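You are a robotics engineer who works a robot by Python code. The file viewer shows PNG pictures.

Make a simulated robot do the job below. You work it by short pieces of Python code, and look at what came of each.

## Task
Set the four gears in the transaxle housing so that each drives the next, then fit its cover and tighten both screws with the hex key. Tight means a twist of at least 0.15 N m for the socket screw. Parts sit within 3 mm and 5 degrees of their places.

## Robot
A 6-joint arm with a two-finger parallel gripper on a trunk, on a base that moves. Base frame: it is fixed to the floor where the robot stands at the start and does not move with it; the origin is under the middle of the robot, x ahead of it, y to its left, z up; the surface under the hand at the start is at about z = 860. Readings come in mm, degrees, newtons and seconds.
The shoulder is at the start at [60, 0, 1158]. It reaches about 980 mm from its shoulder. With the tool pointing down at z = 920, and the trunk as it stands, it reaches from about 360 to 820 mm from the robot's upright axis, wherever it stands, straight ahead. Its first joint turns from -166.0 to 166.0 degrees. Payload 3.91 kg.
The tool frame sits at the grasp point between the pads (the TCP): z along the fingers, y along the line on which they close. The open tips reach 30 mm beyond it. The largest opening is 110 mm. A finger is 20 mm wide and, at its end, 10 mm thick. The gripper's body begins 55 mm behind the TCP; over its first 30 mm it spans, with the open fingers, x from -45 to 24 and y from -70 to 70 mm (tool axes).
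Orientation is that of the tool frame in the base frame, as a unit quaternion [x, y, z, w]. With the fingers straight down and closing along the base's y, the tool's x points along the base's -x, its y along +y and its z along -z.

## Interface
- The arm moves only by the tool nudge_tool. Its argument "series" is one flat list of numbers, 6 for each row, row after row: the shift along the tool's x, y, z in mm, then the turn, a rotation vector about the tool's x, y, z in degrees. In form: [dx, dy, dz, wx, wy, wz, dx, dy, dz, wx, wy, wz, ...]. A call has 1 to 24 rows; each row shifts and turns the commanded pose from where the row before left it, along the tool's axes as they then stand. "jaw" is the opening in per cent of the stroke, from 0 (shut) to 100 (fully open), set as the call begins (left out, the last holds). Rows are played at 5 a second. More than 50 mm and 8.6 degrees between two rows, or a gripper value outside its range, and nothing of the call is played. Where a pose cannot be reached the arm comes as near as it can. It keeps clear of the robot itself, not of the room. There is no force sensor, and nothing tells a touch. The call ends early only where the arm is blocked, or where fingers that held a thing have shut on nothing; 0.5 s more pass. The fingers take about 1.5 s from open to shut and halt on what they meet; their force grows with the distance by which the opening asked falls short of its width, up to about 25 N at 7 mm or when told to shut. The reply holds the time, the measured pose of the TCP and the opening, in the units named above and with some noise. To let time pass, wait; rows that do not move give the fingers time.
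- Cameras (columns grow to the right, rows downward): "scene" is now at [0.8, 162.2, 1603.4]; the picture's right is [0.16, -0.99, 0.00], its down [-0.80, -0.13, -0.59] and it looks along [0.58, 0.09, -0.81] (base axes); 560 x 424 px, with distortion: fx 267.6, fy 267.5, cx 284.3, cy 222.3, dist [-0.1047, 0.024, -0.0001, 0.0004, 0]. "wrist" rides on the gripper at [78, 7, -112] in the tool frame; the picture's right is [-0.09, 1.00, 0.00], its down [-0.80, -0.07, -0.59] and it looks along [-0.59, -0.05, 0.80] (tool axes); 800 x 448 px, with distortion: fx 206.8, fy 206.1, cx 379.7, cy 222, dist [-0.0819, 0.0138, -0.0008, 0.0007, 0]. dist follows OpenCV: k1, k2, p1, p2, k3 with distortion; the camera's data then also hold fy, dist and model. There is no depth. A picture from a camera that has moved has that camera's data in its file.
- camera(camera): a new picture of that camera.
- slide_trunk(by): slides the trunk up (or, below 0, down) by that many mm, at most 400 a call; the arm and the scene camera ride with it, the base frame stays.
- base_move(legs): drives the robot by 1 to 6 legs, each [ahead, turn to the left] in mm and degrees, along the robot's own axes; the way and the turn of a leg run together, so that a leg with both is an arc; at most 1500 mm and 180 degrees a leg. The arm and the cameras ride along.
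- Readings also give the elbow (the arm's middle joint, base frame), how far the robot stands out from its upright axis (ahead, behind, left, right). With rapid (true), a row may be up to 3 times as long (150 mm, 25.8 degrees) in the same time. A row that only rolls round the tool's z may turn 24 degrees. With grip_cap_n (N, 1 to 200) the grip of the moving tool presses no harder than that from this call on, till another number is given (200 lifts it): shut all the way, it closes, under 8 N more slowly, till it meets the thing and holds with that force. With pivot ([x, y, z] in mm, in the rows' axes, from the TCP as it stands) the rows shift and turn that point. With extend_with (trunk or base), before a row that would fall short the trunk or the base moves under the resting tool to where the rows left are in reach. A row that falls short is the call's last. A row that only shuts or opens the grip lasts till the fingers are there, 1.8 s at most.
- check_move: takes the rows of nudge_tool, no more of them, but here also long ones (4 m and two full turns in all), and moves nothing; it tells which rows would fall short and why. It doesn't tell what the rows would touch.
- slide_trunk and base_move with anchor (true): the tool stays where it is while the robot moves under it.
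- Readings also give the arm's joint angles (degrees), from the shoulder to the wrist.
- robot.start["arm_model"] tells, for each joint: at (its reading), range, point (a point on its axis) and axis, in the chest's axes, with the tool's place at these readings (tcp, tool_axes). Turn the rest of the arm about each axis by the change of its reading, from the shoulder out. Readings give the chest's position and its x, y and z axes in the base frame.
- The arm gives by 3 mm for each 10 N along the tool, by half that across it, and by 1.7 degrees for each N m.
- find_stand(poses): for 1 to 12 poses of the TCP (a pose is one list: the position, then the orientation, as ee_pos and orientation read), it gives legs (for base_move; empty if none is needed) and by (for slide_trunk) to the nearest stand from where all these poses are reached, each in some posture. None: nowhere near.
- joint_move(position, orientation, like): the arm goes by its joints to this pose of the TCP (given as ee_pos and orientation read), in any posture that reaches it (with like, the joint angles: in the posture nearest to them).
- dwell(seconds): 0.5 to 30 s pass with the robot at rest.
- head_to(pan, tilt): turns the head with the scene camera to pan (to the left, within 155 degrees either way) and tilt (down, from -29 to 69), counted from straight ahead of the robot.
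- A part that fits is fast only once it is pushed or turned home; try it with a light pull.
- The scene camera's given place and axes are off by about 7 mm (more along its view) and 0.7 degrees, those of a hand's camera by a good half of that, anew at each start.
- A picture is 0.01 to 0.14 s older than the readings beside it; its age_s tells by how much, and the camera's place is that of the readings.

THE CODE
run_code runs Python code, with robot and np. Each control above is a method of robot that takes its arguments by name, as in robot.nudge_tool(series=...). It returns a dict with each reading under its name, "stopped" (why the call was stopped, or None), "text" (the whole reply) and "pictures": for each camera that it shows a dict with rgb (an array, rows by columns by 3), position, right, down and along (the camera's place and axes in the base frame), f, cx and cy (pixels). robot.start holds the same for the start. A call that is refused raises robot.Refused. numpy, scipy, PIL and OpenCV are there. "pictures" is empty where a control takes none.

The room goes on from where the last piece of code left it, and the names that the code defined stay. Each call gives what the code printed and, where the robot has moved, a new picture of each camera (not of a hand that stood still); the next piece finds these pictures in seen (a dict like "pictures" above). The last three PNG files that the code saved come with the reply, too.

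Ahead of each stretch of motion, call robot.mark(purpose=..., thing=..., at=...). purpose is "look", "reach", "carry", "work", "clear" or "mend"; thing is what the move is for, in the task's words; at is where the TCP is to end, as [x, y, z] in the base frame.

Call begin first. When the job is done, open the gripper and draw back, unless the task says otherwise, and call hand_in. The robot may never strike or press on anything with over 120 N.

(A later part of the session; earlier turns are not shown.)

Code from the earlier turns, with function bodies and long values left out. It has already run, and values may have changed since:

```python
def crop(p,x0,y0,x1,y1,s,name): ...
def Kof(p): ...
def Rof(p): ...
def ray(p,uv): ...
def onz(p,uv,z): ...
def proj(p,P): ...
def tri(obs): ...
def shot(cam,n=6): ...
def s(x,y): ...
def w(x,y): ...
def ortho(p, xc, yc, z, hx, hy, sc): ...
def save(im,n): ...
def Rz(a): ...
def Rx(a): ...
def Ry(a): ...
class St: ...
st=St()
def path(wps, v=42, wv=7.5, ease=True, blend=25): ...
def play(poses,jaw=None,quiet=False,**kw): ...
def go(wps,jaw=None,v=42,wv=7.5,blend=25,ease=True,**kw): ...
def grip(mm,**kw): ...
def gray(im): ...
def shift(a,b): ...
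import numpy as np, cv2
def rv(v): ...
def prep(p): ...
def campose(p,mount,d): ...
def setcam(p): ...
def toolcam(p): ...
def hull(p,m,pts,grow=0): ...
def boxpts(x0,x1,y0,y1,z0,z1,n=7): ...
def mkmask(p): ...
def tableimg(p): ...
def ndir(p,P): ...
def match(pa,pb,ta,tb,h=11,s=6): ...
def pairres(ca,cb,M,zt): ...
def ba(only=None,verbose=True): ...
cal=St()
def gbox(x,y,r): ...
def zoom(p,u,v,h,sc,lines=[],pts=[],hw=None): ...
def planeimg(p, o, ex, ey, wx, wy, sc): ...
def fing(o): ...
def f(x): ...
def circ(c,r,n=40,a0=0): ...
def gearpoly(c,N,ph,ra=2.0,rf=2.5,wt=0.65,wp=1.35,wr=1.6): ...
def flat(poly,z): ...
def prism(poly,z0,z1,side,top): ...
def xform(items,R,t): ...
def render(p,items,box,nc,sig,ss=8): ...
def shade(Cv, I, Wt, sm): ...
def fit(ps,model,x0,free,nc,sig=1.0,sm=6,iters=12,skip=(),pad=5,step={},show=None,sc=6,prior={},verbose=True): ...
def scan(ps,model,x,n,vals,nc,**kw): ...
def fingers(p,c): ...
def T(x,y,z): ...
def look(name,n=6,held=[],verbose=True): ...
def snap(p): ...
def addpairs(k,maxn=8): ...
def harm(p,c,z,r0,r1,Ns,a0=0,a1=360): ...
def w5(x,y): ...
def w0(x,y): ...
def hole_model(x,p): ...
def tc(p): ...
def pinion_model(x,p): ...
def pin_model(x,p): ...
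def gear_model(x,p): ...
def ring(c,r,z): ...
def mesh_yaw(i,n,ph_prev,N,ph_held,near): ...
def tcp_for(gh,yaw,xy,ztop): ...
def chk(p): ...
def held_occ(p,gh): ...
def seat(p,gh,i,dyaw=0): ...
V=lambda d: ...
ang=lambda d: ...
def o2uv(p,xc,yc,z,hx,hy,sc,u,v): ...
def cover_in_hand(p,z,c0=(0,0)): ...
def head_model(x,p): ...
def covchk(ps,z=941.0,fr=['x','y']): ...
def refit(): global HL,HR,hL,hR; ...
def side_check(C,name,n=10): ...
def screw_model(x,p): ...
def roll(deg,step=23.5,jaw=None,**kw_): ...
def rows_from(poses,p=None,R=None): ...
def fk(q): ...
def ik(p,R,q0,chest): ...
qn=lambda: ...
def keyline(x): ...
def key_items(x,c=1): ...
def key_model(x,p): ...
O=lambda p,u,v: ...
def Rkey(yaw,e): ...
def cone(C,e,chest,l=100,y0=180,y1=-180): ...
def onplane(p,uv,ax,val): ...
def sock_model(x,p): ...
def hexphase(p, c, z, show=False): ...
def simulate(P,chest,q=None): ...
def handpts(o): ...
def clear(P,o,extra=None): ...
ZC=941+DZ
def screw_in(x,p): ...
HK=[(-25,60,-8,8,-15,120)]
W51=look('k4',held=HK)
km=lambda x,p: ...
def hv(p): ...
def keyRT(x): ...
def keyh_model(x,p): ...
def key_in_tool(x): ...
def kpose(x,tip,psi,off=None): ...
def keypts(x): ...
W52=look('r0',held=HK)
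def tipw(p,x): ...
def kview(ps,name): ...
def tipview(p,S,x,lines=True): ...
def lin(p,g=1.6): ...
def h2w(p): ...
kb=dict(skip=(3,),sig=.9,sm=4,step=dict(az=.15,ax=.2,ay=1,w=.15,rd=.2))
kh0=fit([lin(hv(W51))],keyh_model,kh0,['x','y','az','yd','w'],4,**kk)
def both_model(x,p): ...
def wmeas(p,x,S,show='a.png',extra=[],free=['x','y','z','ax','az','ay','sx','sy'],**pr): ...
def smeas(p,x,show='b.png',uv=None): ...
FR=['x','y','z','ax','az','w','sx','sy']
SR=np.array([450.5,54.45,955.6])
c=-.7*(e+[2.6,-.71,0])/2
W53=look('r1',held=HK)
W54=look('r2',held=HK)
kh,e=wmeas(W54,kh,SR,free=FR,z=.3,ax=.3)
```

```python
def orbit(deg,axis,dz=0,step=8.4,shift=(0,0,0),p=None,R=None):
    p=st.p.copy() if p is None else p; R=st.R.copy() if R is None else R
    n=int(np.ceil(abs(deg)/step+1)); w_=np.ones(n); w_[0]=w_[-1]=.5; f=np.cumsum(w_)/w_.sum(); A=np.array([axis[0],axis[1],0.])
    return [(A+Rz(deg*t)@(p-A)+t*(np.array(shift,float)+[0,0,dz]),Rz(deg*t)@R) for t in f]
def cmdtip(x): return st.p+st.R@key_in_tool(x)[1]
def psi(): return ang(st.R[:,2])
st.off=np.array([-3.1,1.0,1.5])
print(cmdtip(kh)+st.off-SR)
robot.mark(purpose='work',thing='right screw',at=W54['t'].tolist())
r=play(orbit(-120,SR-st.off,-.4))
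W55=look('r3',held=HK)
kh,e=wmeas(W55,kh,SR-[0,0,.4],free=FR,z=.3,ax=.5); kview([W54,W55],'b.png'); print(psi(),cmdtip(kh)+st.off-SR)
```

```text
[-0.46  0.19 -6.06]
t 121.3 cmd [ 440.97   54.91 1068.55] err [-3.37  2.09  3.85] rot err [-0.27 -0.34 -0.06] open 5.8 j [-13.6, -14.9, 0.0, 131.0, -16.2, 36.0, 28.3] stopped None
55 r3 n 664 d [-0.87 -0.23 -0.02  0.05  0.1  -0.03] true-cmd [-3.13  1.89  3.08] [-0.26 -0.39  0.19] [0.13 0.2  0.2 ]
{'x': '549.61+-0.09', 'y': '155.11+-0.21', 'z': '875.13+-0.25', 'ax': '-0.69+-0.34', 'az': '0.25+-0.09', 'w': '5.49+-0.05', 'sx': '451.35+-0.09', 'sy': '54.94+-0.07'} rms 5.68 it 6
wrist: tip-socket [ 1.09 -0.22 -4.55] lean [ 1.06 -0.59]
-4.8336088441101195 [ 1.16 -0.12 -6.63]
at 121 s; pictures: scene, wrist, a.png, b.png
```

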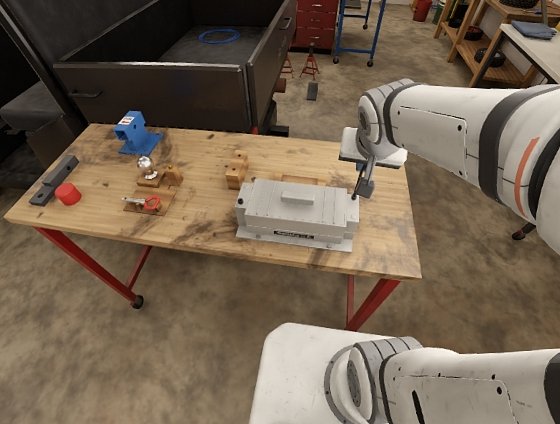

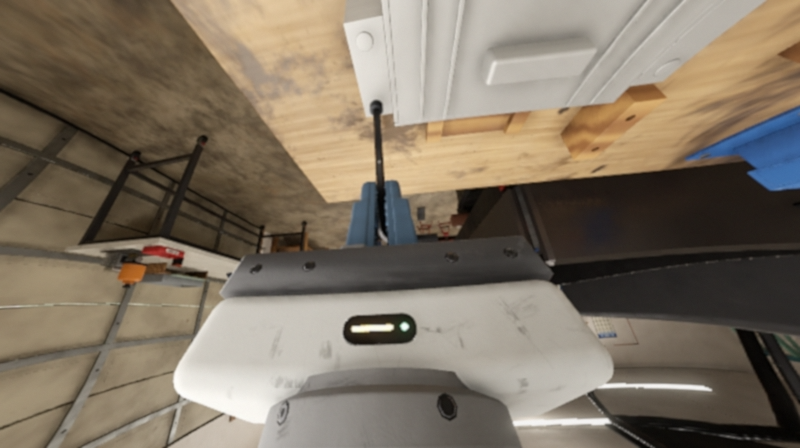

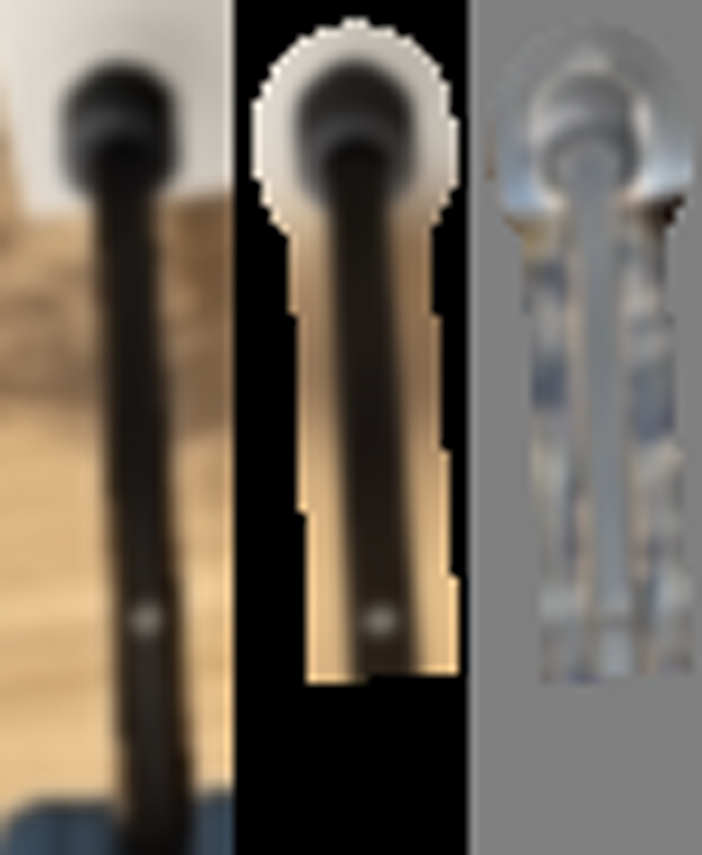

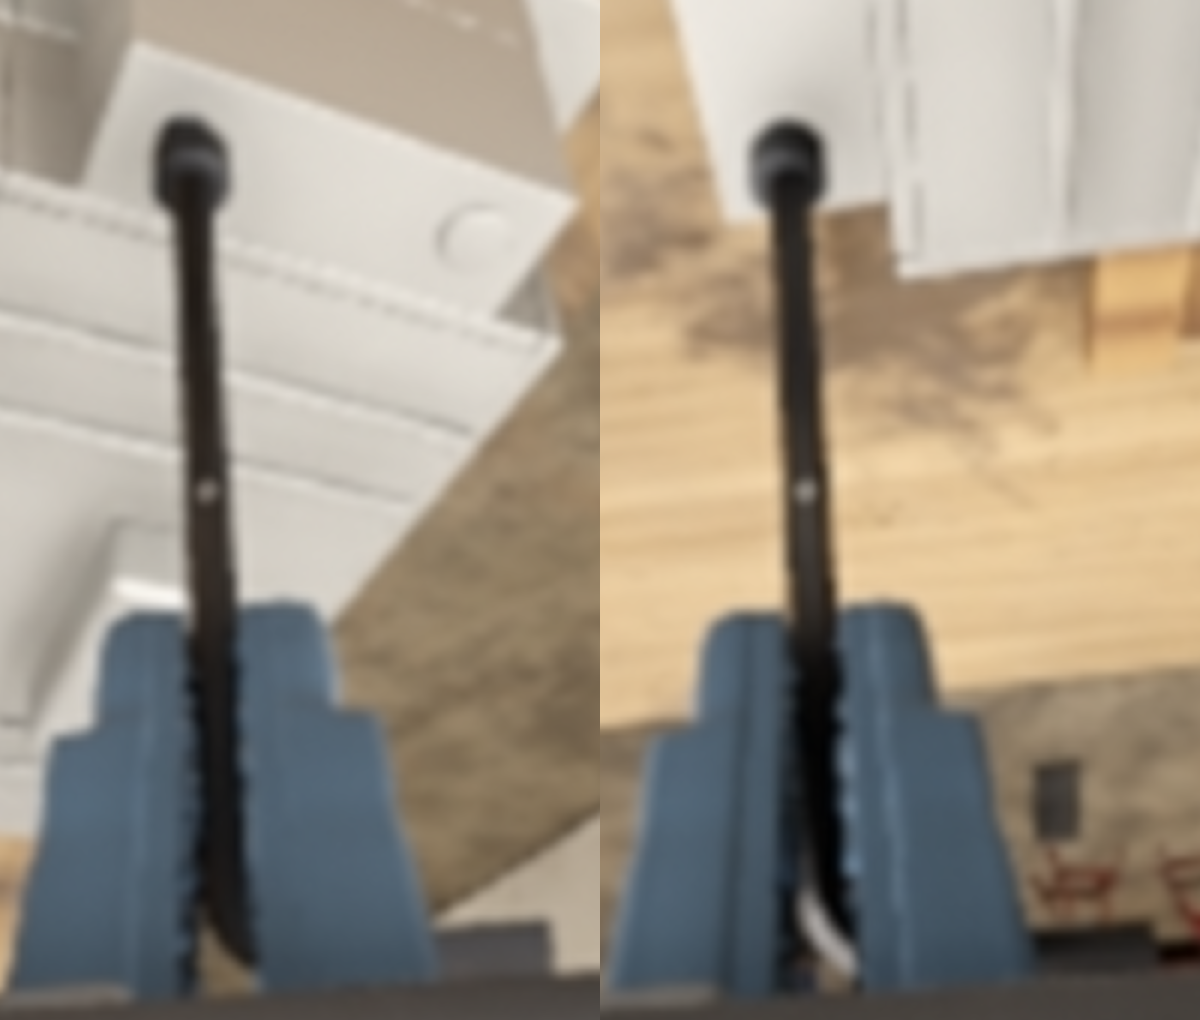

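```python
r=play(orbit(-146,SR-st.off,-.8))
W56=look('r4',held=HK)
kh,e=wmeas(W56,dict(kh,ax=-.3,y=154.95),SR-[0,0,1],free=FR,z=.3,ax=.5); kview([W55,W56],'b.png'); print(psi(),cmdtip(kh)+st.off-SR)
kref=dict(kh,ax=-.3,y=154.95,z=875.1,az=.15,x=549.6)
for p in (W54,W55,W56): print(tipw(p,kref)[0])
```

```text
t 125.4 cmd [ 464.89   59.3  1067.75] err [-0.89  2.8   4.15] rot err [-0.04  0.04  0.05] open 5.7 j [-12.7, 16.3, 0.0, 96.0, -8.2, 96.7, 163.8] stopped None
56 r4 n 685 d [-0.27  0.74 -0.14 -0.11  0.13  0.12] true-cmd [-1.98  2.14  2.53] [-0.1   0.19  0.27] [0.16 0.21 0.17]
{'x': '549.49+-0.12', 'y': '154.81+-0.25', 'z': '875.06+-0.26', 'ax': '-0.49+-0.42', 'az': '-0.17+-0.09', 'w': '5.02+-0.06', 'sx': '451.08+-0.10', 'sy': '54.42+-0.08'} rms 6.19 it 15
wrist: tip-socket [-0.25 -0.05 -5.05] lean [-0.54 -0.46]
-150.8336088441101 [-0.43 -0.97 -7.13]
[450.6   54.32 952.02]
[451.76  54.94 950.8 ]
[450.92  54.98 949.41]
at 125 s; pictures: scene, wrist, a.png, b.png
```

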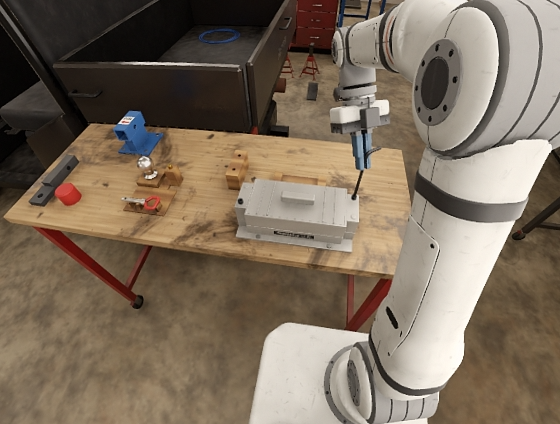

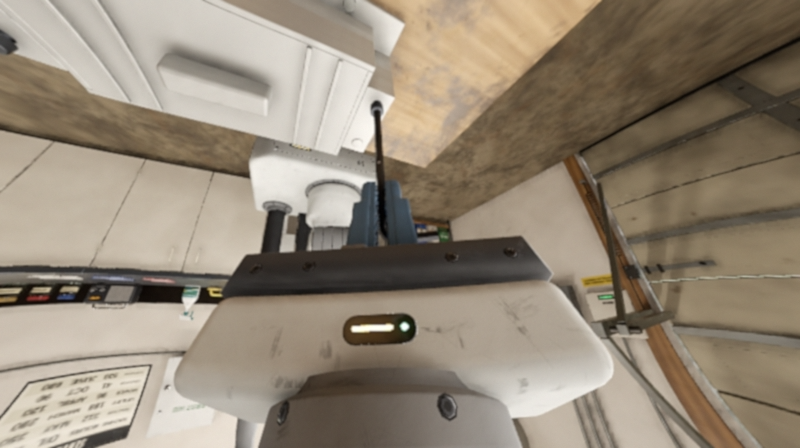

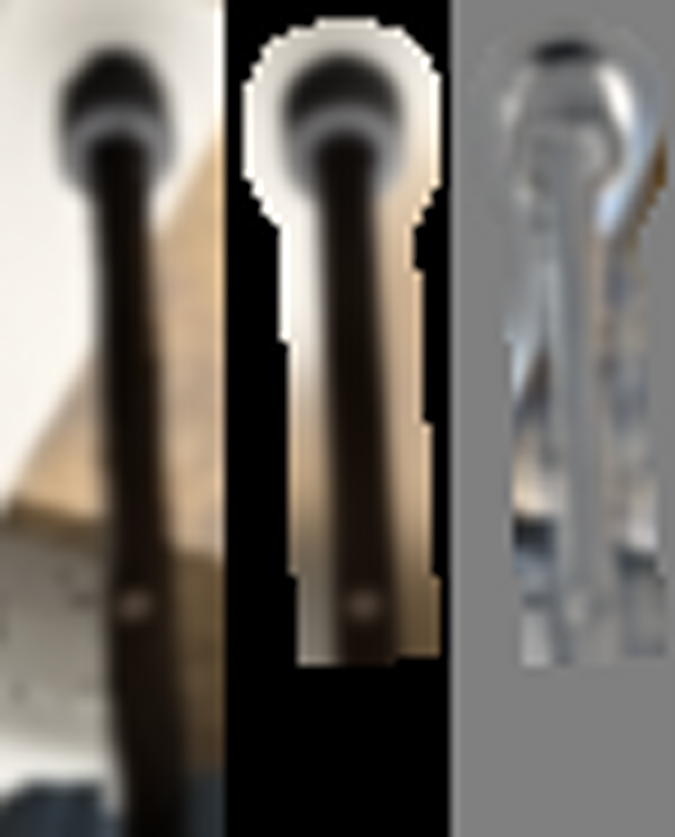

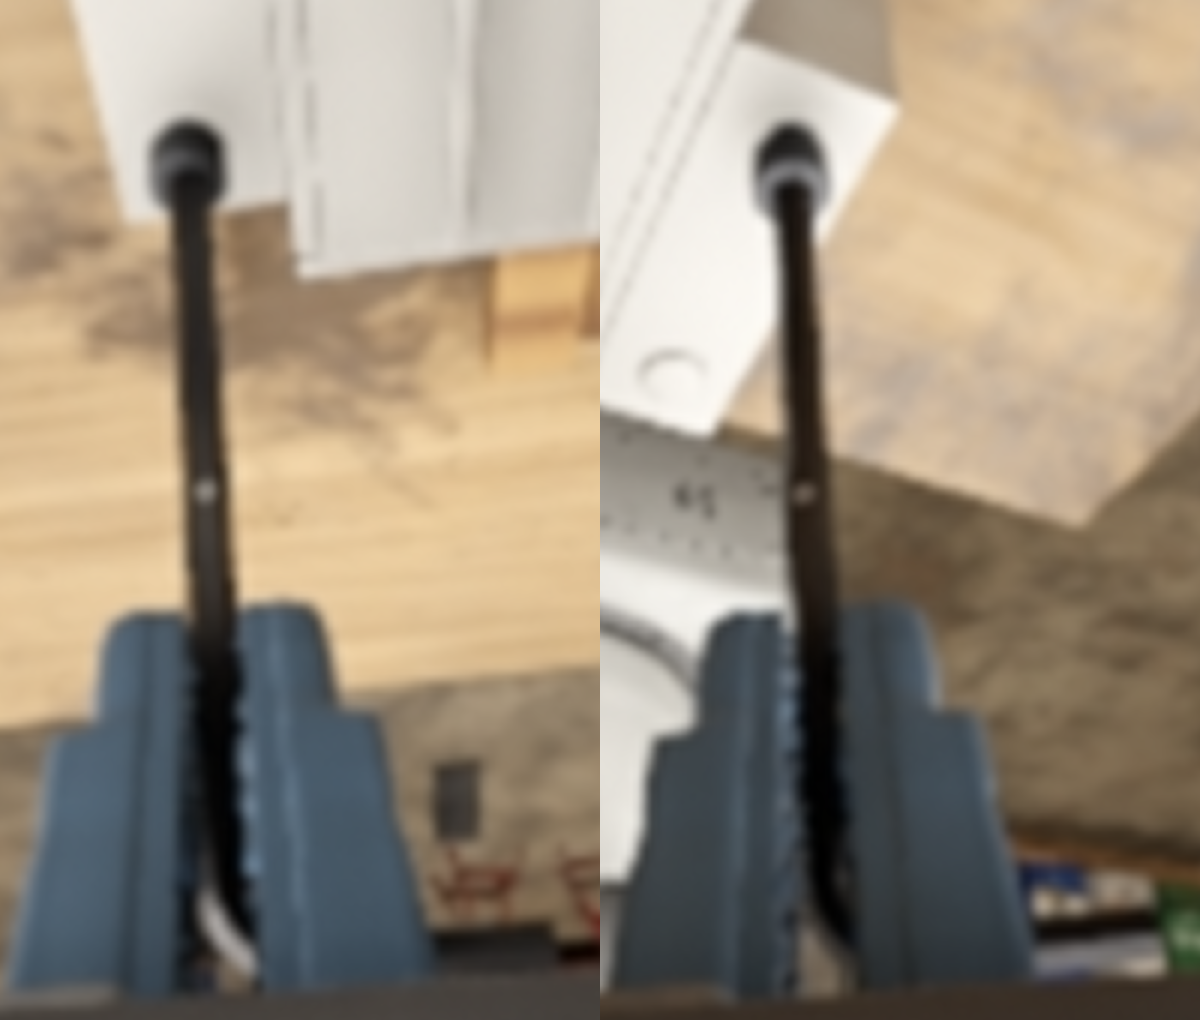

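```python
def armview(ps,name,xs=None):
    ims=[]
    for i,p in enumerate(ps):
        a=zoom(p,408,232,16,9,hw=38).astype(float); b=zoom(p,379,161,8,18,hw=8).astype(float)
        ims.append(np.hstack([np.clip(a/np.percentile(a,80),0,1)**.8*255,np.clip(b/b[110:190,110:190].max(),0,1)*255]))
    save(np.vstack(ims),name)
def dot(p):
    g=np.asarray(p['rgb'],float).mean(2); G=cv2.resize(g[150:175,370:390].astype(np.float32),None,fx=10,fy=10,interpolation=cv2.INTER_CUBIC)
    G=cv2.GaussianBlur(G,(0,0),6); yy=cv2.Sobel(G,cv2.CV_32F,0,2); xx=cv2.Sobel(G,cv2.CV_32F,2,0); s_=cv2.GaussianBlur(np.minimum(-xx,-yy),(0,0),5); s_[:,:60]=-9;s_[:,130:]=-9
    j=np.unravel_index(np.argmax(s_),s_.shape); return np.array([370+(j[1]+.5)/10-.5,150+(j[0]+.5)/10-.5])
armview([W51,W54,W55,W56],'a.png'); print([dot(p) for p in (W51,W52,W53,W54,W55,W56)])
q=hv(W56)
for dx in ({},{'ay':-5},{'y':153.95},{'z':876.1},{'ax':.7}):
    x=dict(kref,**dx); R,t=keyRT(x); print(dx,proj(q,np.array([[0,x['L'],3],[0,x['yd'],3],[x['S'],3.4,0]])@R.T+t).ravel())
```

```text
[array([378.95, 161.95]), array([379.15, 161.25]), array([379.15, 161.25]), array([379.05, 161.35]), array([378.95, 161.25]), array([378.65, 161.75])]
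{} [375.76 105.71 378.81 161.45 435.39 232.2 ]
{'ay': -5} [375.49 105.75 378.49 161.49 435.98 230.57]
{'y': 153.95} [375.8  106.38 378.86 162.42 435.6  233.55]
{'z': 876.1} [375.67 104.8  378.71 160.65 435.64 231.7 ]
{'ax': 0.7} [375.59 104.06 378.75 160.99 435.28 232.43]
at 125 s; pictures: a.png
```

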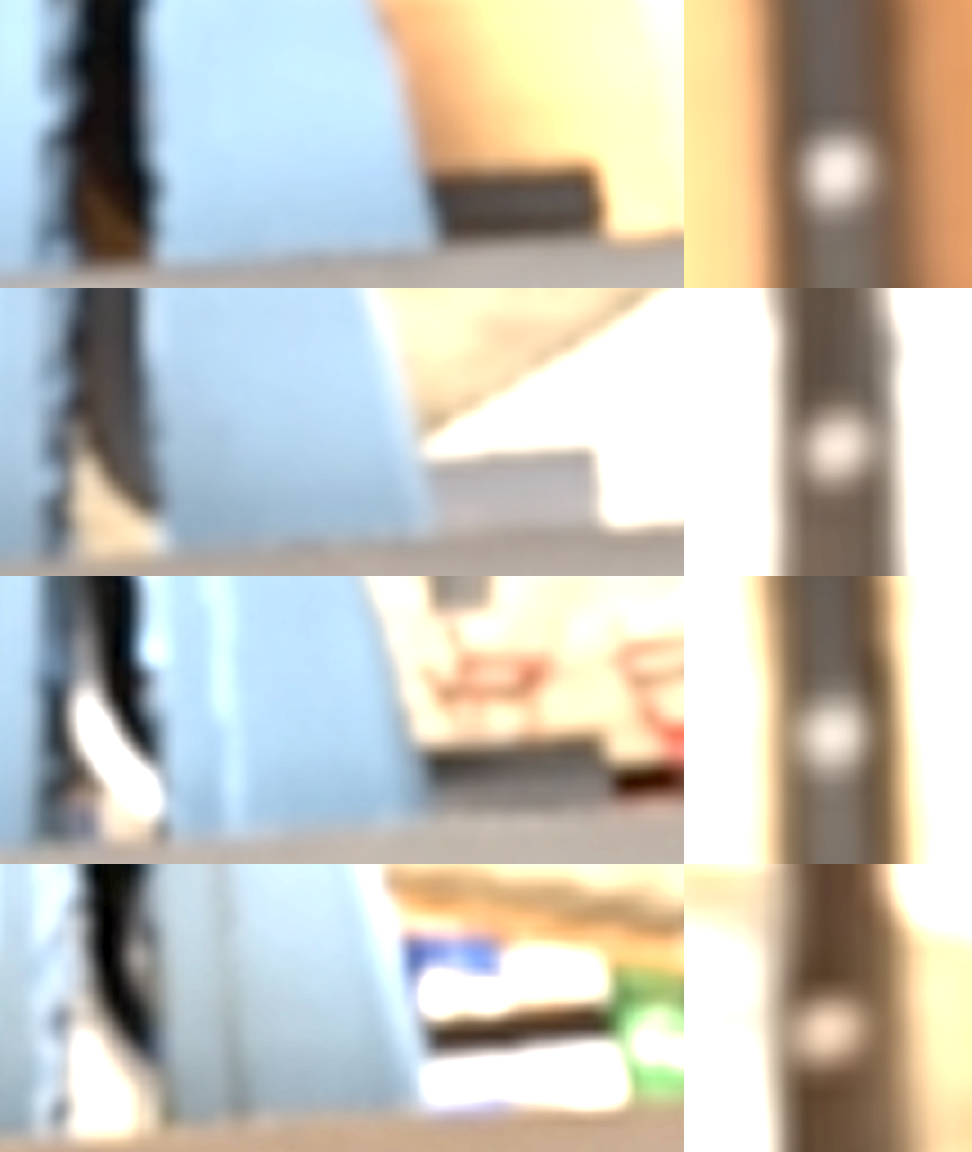

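```python
def back(deg,axis,lift=13,down=3,shift=(0,0,0)):
    P=[(st.p+[0,0,d],st.R) for d in (4,lift-2)]
    Q=orbit(deg,axis,0,15.1,shift,p=st.p+[0,0,lift]); n=len(Q)
    Q=[(p-[0,0,down*np.clip((i-(n-4))/3,0,1)],R) for i,(p,R) in enumerate(Q)]
    return play(P+Q,rapid=True)
robot.mark(purpose='work',thing='right screw',at=(orbit(300,SR-st.off)[-1][0]+st.off).tolist())
r=back(300,SR-st.off,14,3)
W57=look('r5',held=HK); print(dot(W57))
kh,e=wmeas(W57,dict(kref,y=154.5,ay=-9),SR-[0,0,1.5],free=FR,z=.3,ax=.5); es=smeas(W57,kh); print(psi(),cmdtip(kh)+st.off-SR)
armview([W54,W56,W57],'c.png')
```

```text
t 131.1 cmd [ 464.31   46.6  1078.75] err [-2.01  1.9   1.15] rot err [-0.03  0.04  0.17] open 5.7 j [0.5, 13.9, 0.0, 97.9, 14.6, 94.7, -152.8] stopped None
57 r5 n 394 d [ 0.14  0.56 -0.04  0.02  0.06 -0.02] true-cmd [-1.47  2.2   0.88] [0.06 0.12 0.2 ] [0.21 0.2  0.11]
[378.85 160.75]
{'x': '549.69+-0.07', 'y': '154.89+-0.25', 'z': '875.45+-0.26', 'ax': '0.05+-0.35', 'az': '0.12+-0.06', 'w': '5.18+-0.04', 'sx': '450.86+-0.08', 'sy': '54.75+-0.07'} rms 5.04 it 15
wrist: tip-socket [1.31 0.48 4.69] lean [0.   0.18]
{'sx': '452.49+-0.43', 'sy': '53.95+-0.34', 'kx': '-2.23+-2.15', 'ky': '0.18+-0.51'} rms 7.95 it 4
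scene: tip-socket [-2.56  1.46  4.69] lateral 0.89 vs wrist 0.75
149.16639115588993 [ 0.31 -0.51  3.78]
at 131 s; pictures: scene, wrist, a.png, b.png, c.png
```

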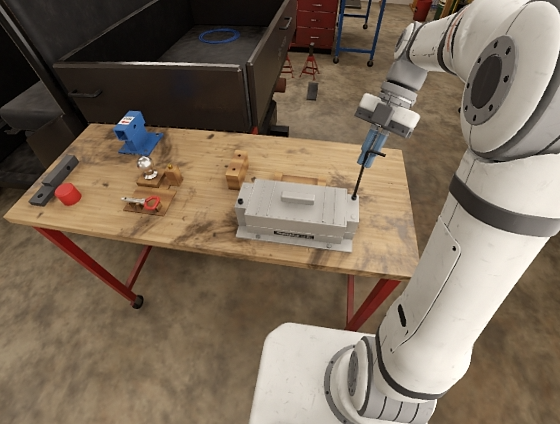

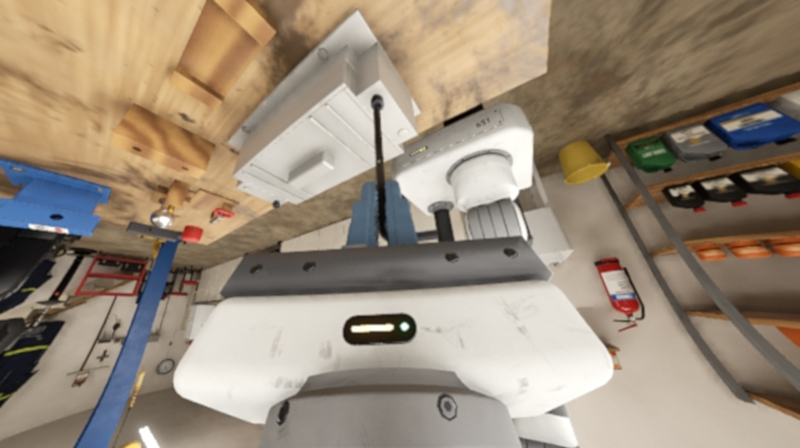

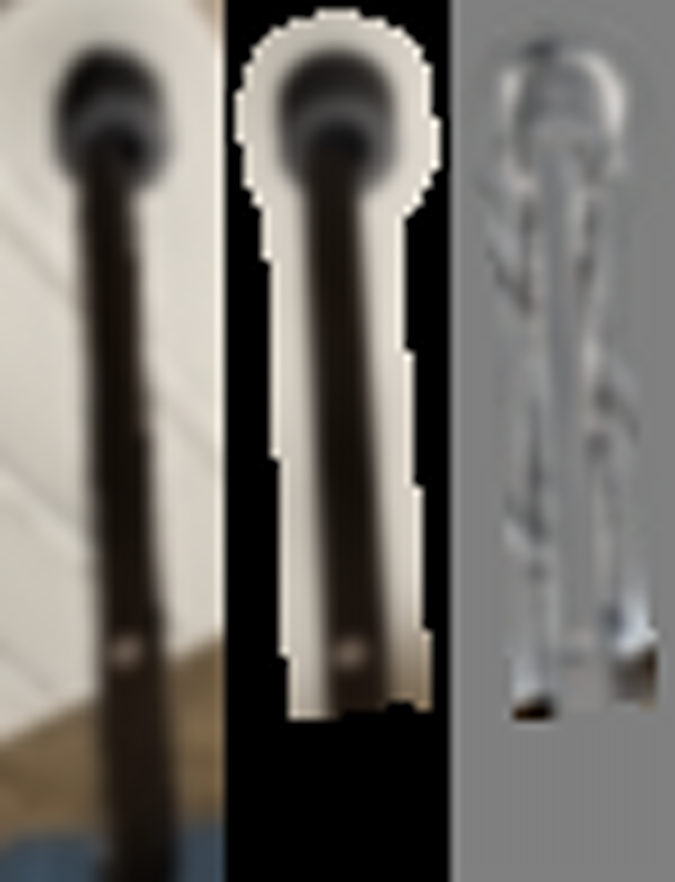

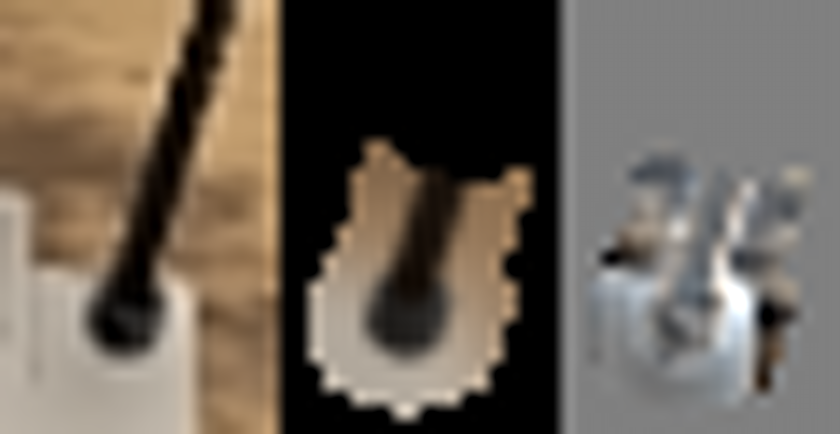

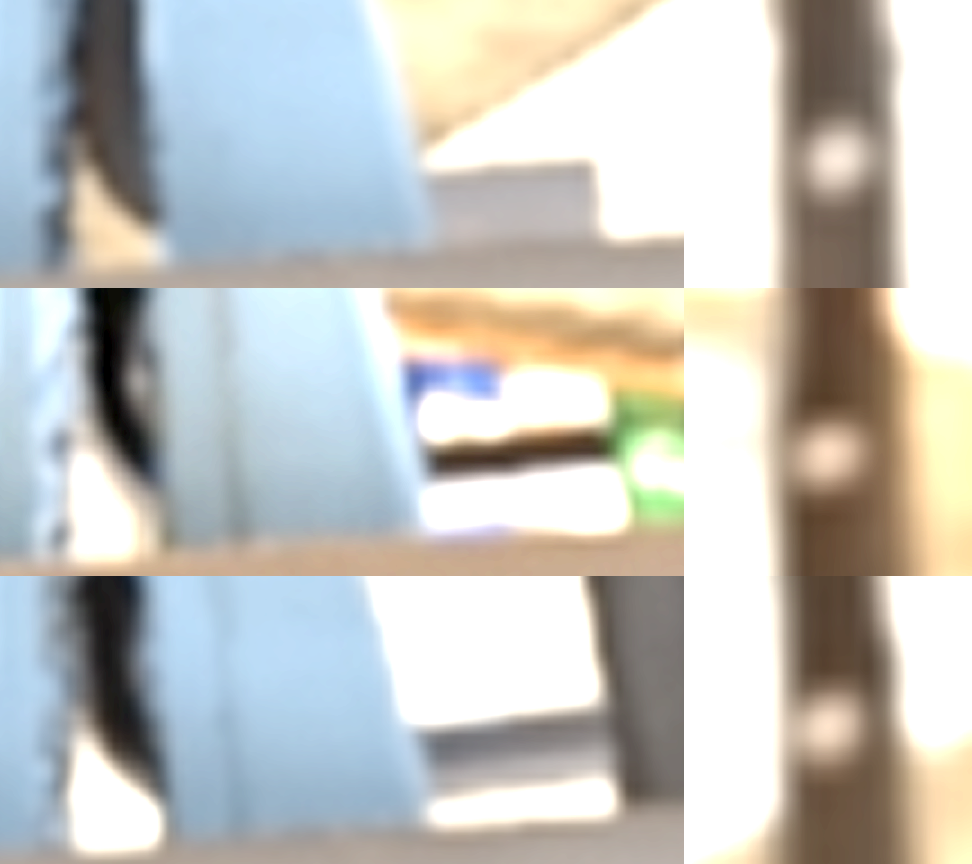

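```python
SR=np.array([450.85,54.7,954.3])
def insert(p,x,e,S,name,depth=6.5):
    c=-.72*e; c[2]=0; h=e[2]
    if np.hypot(e[0],e[1])>.6:
        play([(st.p+c*f-[0,0,max(h-2,0)*f],st.R) for f in (.7,1)],quiet=True)
        p=look(name+'a',held=HK,verbose=False); x,e=wmeas(p,x,S,free=FR,z=.2,ax=.15,y=.2,show=None)
        if np.hypot(e[0],e[1])>1.0: return p,x,e
    c=-.5*e; c[2]=0; D=e[2]+depth; n=int(np.ceil(D/2.3))
    play([(st.p+c-[0,0,D*(i+1)/n],st.R) for i in range(n)])
    p=look(name+'b',held=HK); x,e=wmeas(p,x,S,free=FR,z=.3,ax=.3); print('dot',dot(p),'tip',tipw(p,kref)[0]); return p,x,e
W58,kh,e=insert(W57,kh,e,SR,'r6'); armview([W57,W58],'c.png')
```

```text
{'x': '549.69+-0.07', 'y': '154.99+-0.16', 'z': '875.49+-0.16', 'ax': '0.05+-0.14', 'az': '0.13+-0.05', 'w': '5.21+-0.04', 'sx': '451.12+-0.08', 'sy': '54.69+-0.07'} rms 5.07 it 4
wrist: tip-socket [ 0.14 -0.54  1.02] lean [-0.    0.19]
t 132.8 cmd [ 463.3    46.52 1068.54] err [-2.3   0.58  8.26] rot err [0.11 0.12 0.15] open 5.7 j [0.7, 14.1, 0.0, 98.4, 14.8, 94.2, -153.2] stopped None
59 r6b n 500 d [ 0.3  -0.12  0.5   0.05  0.02 -0.02] true-cmd [-1.97  1.24  7.12] [0.35 0.24 0.21] [0.14 0.12 0.07]
{'x': '549.67+-0.07', 'y': '155.06+-0.24', 'z': '875.51+-0.24', 'ax': '-0.02+-0.27', 'az': '0.10+-0.05', 'w': '5.21+-0.04', 'sx': '450.94+-0.08', 'sy': '54.70+-0.07'} rms 5.02 it 15
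wrist: tip-socket [-0.59  0.12  0.41] lean [-0.18  0.48]
dot [378.85 160.85] tip [449.62  55.42 954.83]
at 133 s; pictures: scene, wrist, a.png, c.png
```

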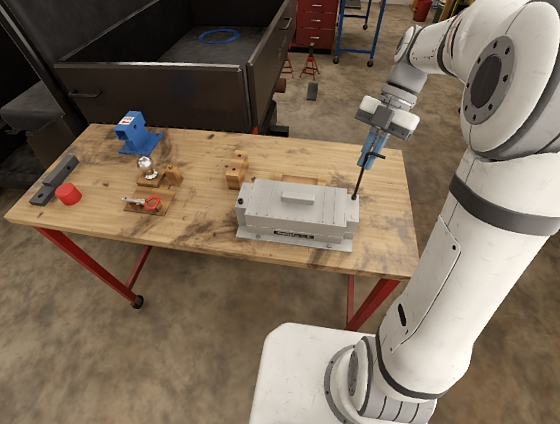

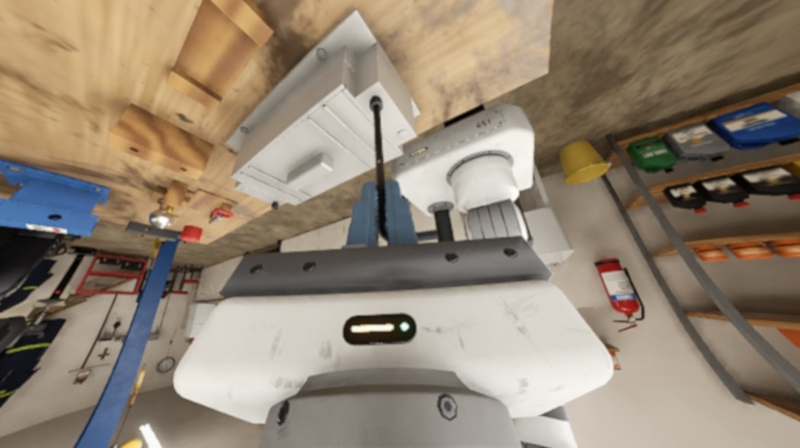

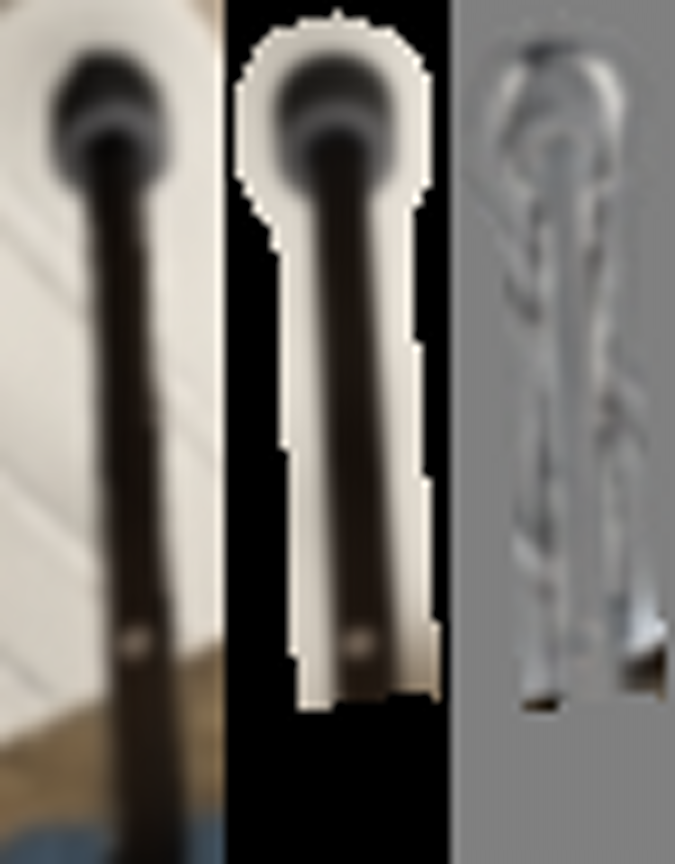

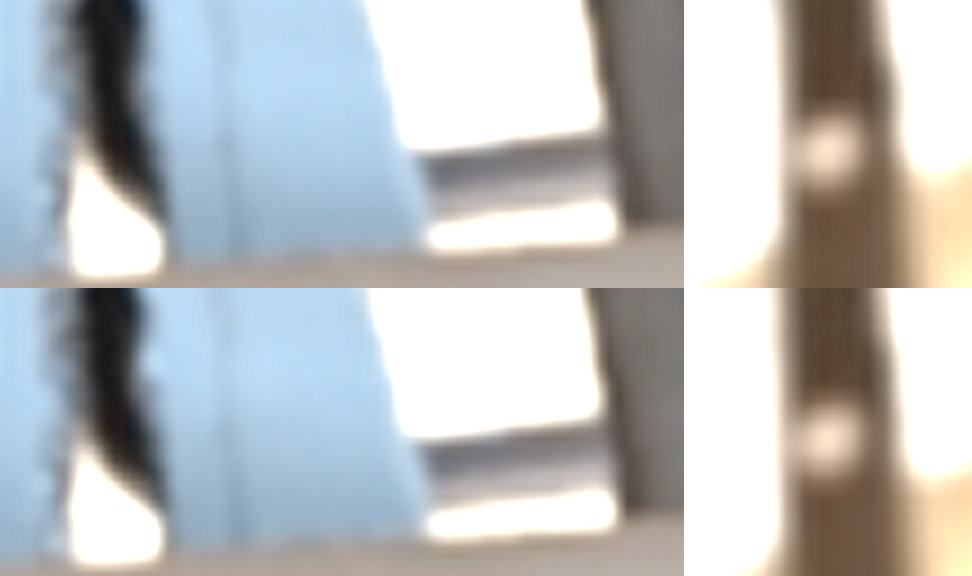

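```python
robot.mark(purpose='work',thing='right screw',at=(W58['t']-[0,0,5]).tolist())
tp=cmdtip(kh); P=orbit(7,tp,0,3.5,(.6,0,0),p=st.p+[0,0,3.2])
r=play([(st.p+[0,0,3.2],st.R)]+P)
W59=look('r7',held=HK); kh,e=wmeas(W59,kh,SR+[0,0,.4],free=FR,z=.3,ax=.3); print('dot',dot(W59),'tip',tipw(W59,kh)[0])
```

```text
t 134.0 cmd [ 464.59   47.85 1071.74] err [-1.89  1.25  4.76] rot err [ 0.15  0.52 -0.14] open 5.7 j [-0.8, 15.1, 0.0, 97.0, 12.3, 95.9, -157.9] stopped None
60 r7 n 520 d [ 0.25  0.97  0.1   0.08  0.06 -0.06] true-cmd [-2.01  1.5   4.01] [0.26 0.45 0.05] [0.15 0.17 0.13]
{'x': '549.66+-0.07', 'y': '155.02+-0.21', 'z': '875.49+-0.25', 'ax': '-0.01+-0.28', 'az': '-0.02+-0.06', 'w': '5.17+-0.04', 'sx': '451.17+-0.09', 'sy': '54.57+-0.07'} rms 5.34 it 15
wrist: tip-socket [-0.78  0.18  0.17] lean [-0.45  0.29]
dot [378.85 160.95] tip [450.39  54.75 954.87]
at 134 s; pictures: scene, wrist, a.png
```

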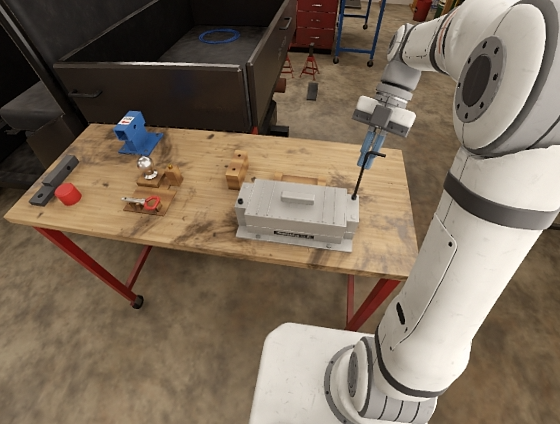

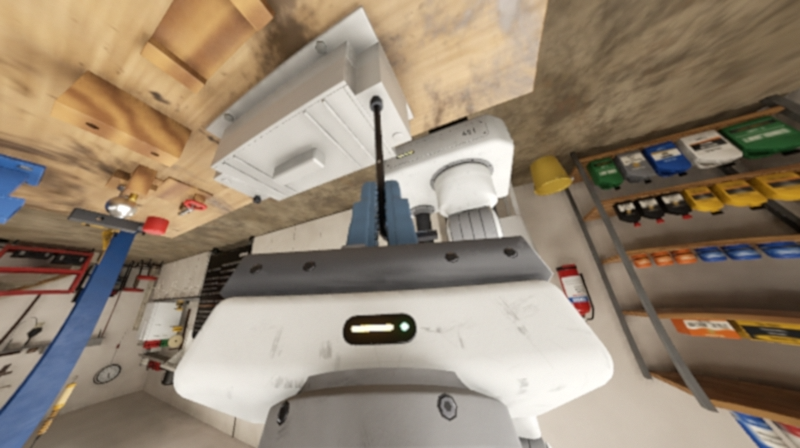

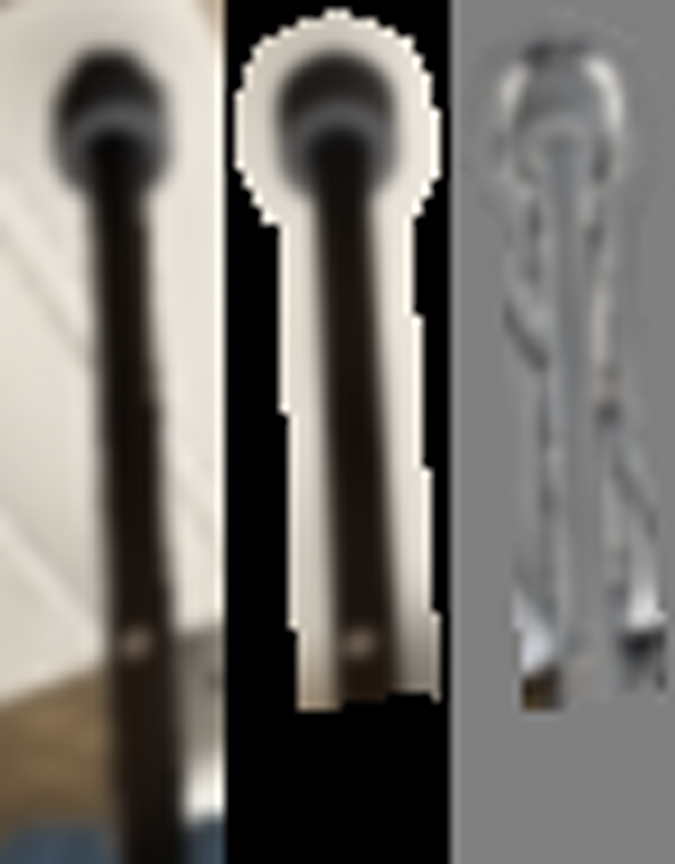

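```python
print(cmdtip(kh)+st.off-SR)
st.off=np.array([-2.5,1.4,1.0])
r=play(orbit(-70,SR-st.off,0,6))
W60=look('r8',held=HK); kh,e=wmeas(W60,kh,SR+[0,0,.4],free=FR,z=.3,ax=.3); print('dot',dot(W60),'tip',tipw(W60,kh)[0]); es=smeas(W60,kh); print(psi(),cmdtip(kh)+st.off-SR)
def tips(ps,name): save(np.hstack([np.clip(zoom(p,377,108,14,16,hw=10)/130.,0,1)**.7*255 for p in ps]),name)
tips([W56,W57,W59,W60],'c.png')
```

```text
[-0.6  -1.   -2.05]
t 136.9 cmd [ 452.07   40.87 1071.74] err [-2.67  0.13  4.56] rot err [ 0.44 -0.2   0.31] open 5.4 j [9.3, 0.1, 0.0, 115.9, 32.5, 70.5, -109.6] stopped None
61 r8 n 807 d [ 0.03 -0.85 -0.7  -0.02  0.1   0.15] true-cmd [-2.99 -0.02  4.66] [ 0.55 -0.18  0.58] [0.11 0.18 0.26]
{'x': '549.54+-0.06', 'y': '154.80+-0.20', 'z': '875.33+-0.24', 'ax': '-0.18+-0.24', 'az': '-0.14+-0.05', 'w': '5.18+-0.03', 'sx': '450.26+-0.06', 'sy': '54.23+-0.09'} rms 4.28 it 15
wrist: tip-socket [-0.31  0.49  1.06] lean [0.08 0.74]
dot [378.55 161.25] tip [449.95  54.72 955.76]
{'sx': '452.32+-0.52', 'sy': '53.87+-0.33', 'kx': '0.20+-2.05', 'ky': '0.65+-0.61'} rms 7.88 it 7
scene: tip-socket [-2.17  1.51  1.06] lateral 1.01 vs wrist 0.41
86.16639115588991 [-0.66  0.27 -2.33]
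at 137 s; pictures: scene, wrist, a.png, b.png, c.png
```

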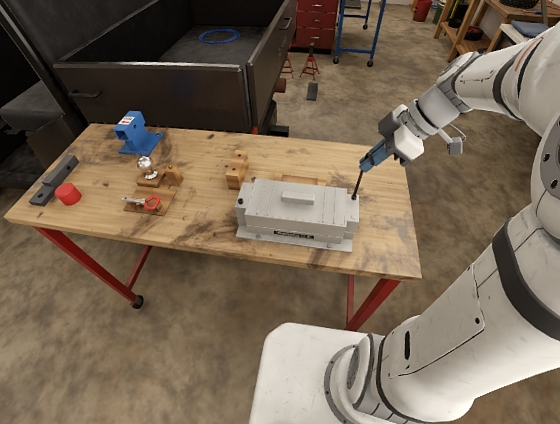

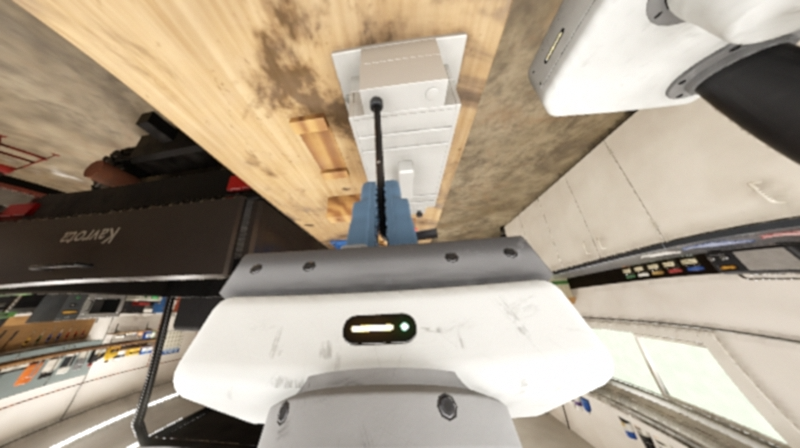

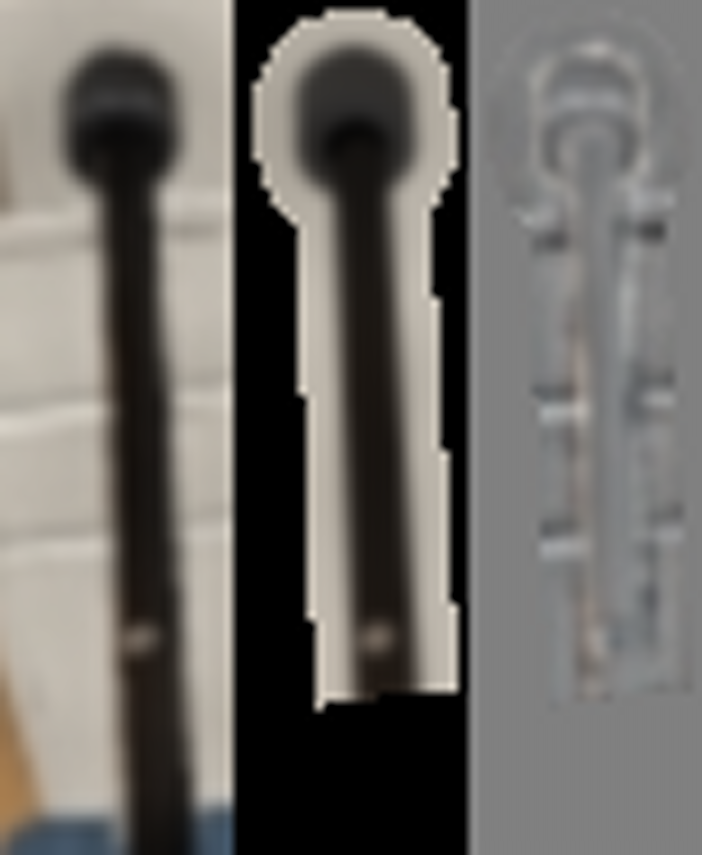

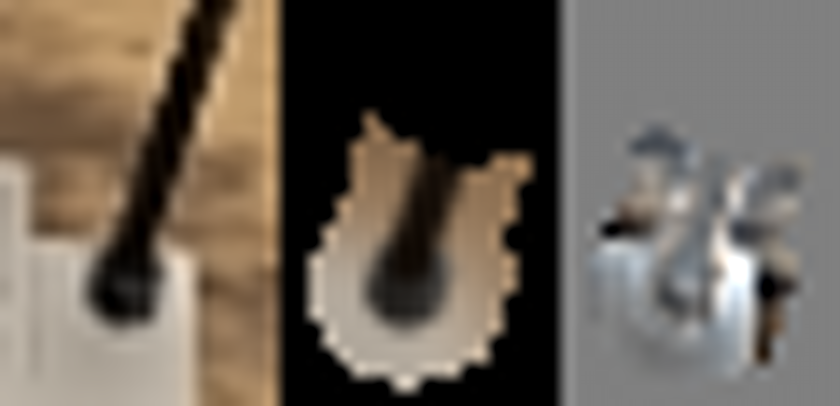

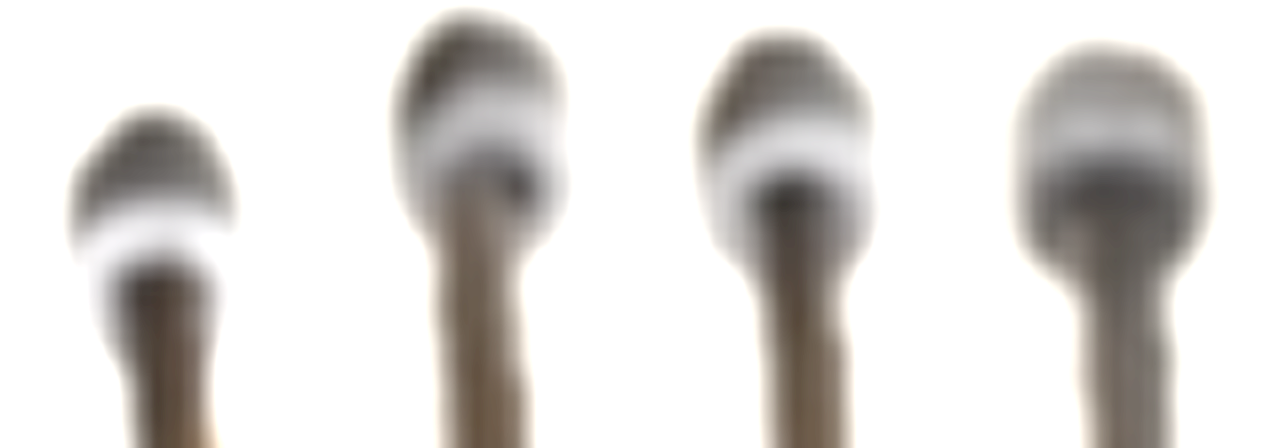

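```python
robot.mark(purpose='mend',thing='hex key',at=(W60['t']+[0,0,1.5]).tolist())
def keyroll(p,x):
    # roll of the key in the grip from its short arm
    def m(x,p):
        R,t=keyRT(x); return xform(key_items(x)[-1:],R,t)+fingers(p,2)
    q=hv(p); y=scan([q],m,x,'ay',np.arange(-34,3,1.),3,skip=(2,),sig=.9,sm=3); return y['ay']
def armlines(ps,x,name,ays=(0,-10,-20,-30)):
    L=[]
    for a in ays:
        R,t=keyRT(dict(x,ay=a)); L.append(np.array([[20,3.4,0],[x['S'],3.4,0],[x['S'],1.7,3],[x['S'],-1.7,3]])@R.T+t)
    save(np.vstack([np.hstack([zoom(dict(hv(p),rgb=(p['rgb']/255)**.6*255),425,230,14,12,l,hw=24) for l in ([],L)]) for p in ps]),name)
p1=st.p+[0,0,5.2]; r=play([(st.p+[0,0,4.5],st.R)]+orbit(8,cmdtip(kh),0,8,(.2,-.55,0),p=p1))
W61=look('r9',held=HK); kh,e=wmeas(W61,dict(kh,ay=-18),SR+[0,0,.9],free=FR,z=.3,ax=.3); print('dot',dot(W61),'tip',tipw(W61,kh)[0]); es=smeas(W61,kh); print(psi())
tips([W53,W54,W60,W61],'a.png'); armlines([W54,W57,W60,W61],kh,'c.png')
```

```text
t 137.8 cmd [ 454.04   40.35 1076.94] err [-2.94 -1.15  1.06] rot err [ 0.09 -0.17 -0.22] open 5.4 j [8.8, 2.0, 0.0, 113.4, 30.6, 74.2, -114.7] stopped None
62 r9 n 933 d [ 0.6  -1.15  0.95  0.11  0.07  0.04] true-cmd [-2.63 -0.13  0.42] [ 0.07 -0.1  -0.06] [0.1  0.12 0.16]
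{'x': '549.58+-0.06', 'y': '154.83+-0.21', 'z': '875.32+-0.24', 'ax': '-0.31+-0.24', 'az': '-0.01+-0.05', 'w': '5.41+-0.04', 'sx': '450.30+-0.06', 'sy': '53.92+-0.09'} rms 4.38 it 5
wrist: tip-socket [ 0.4  -0.62  1.38] lean [0.11 0.38]
dot [378.35 161.25] tip [450.7   53.3  956.58]
{'sx': '452.31+-0.52', 'sy': '54.13+-0.35', 'kx': '-1.87+-2.15', 'ky': '1.69+-0.58'} rms 7.99 it 19
scene: tip-socket [-3.49  0.85  1.38] lateral 0.08 vs wrist -0.52
94.16639115588991
at 138 s; pictures: scene, wrist, b.png, a.png, c.png
```

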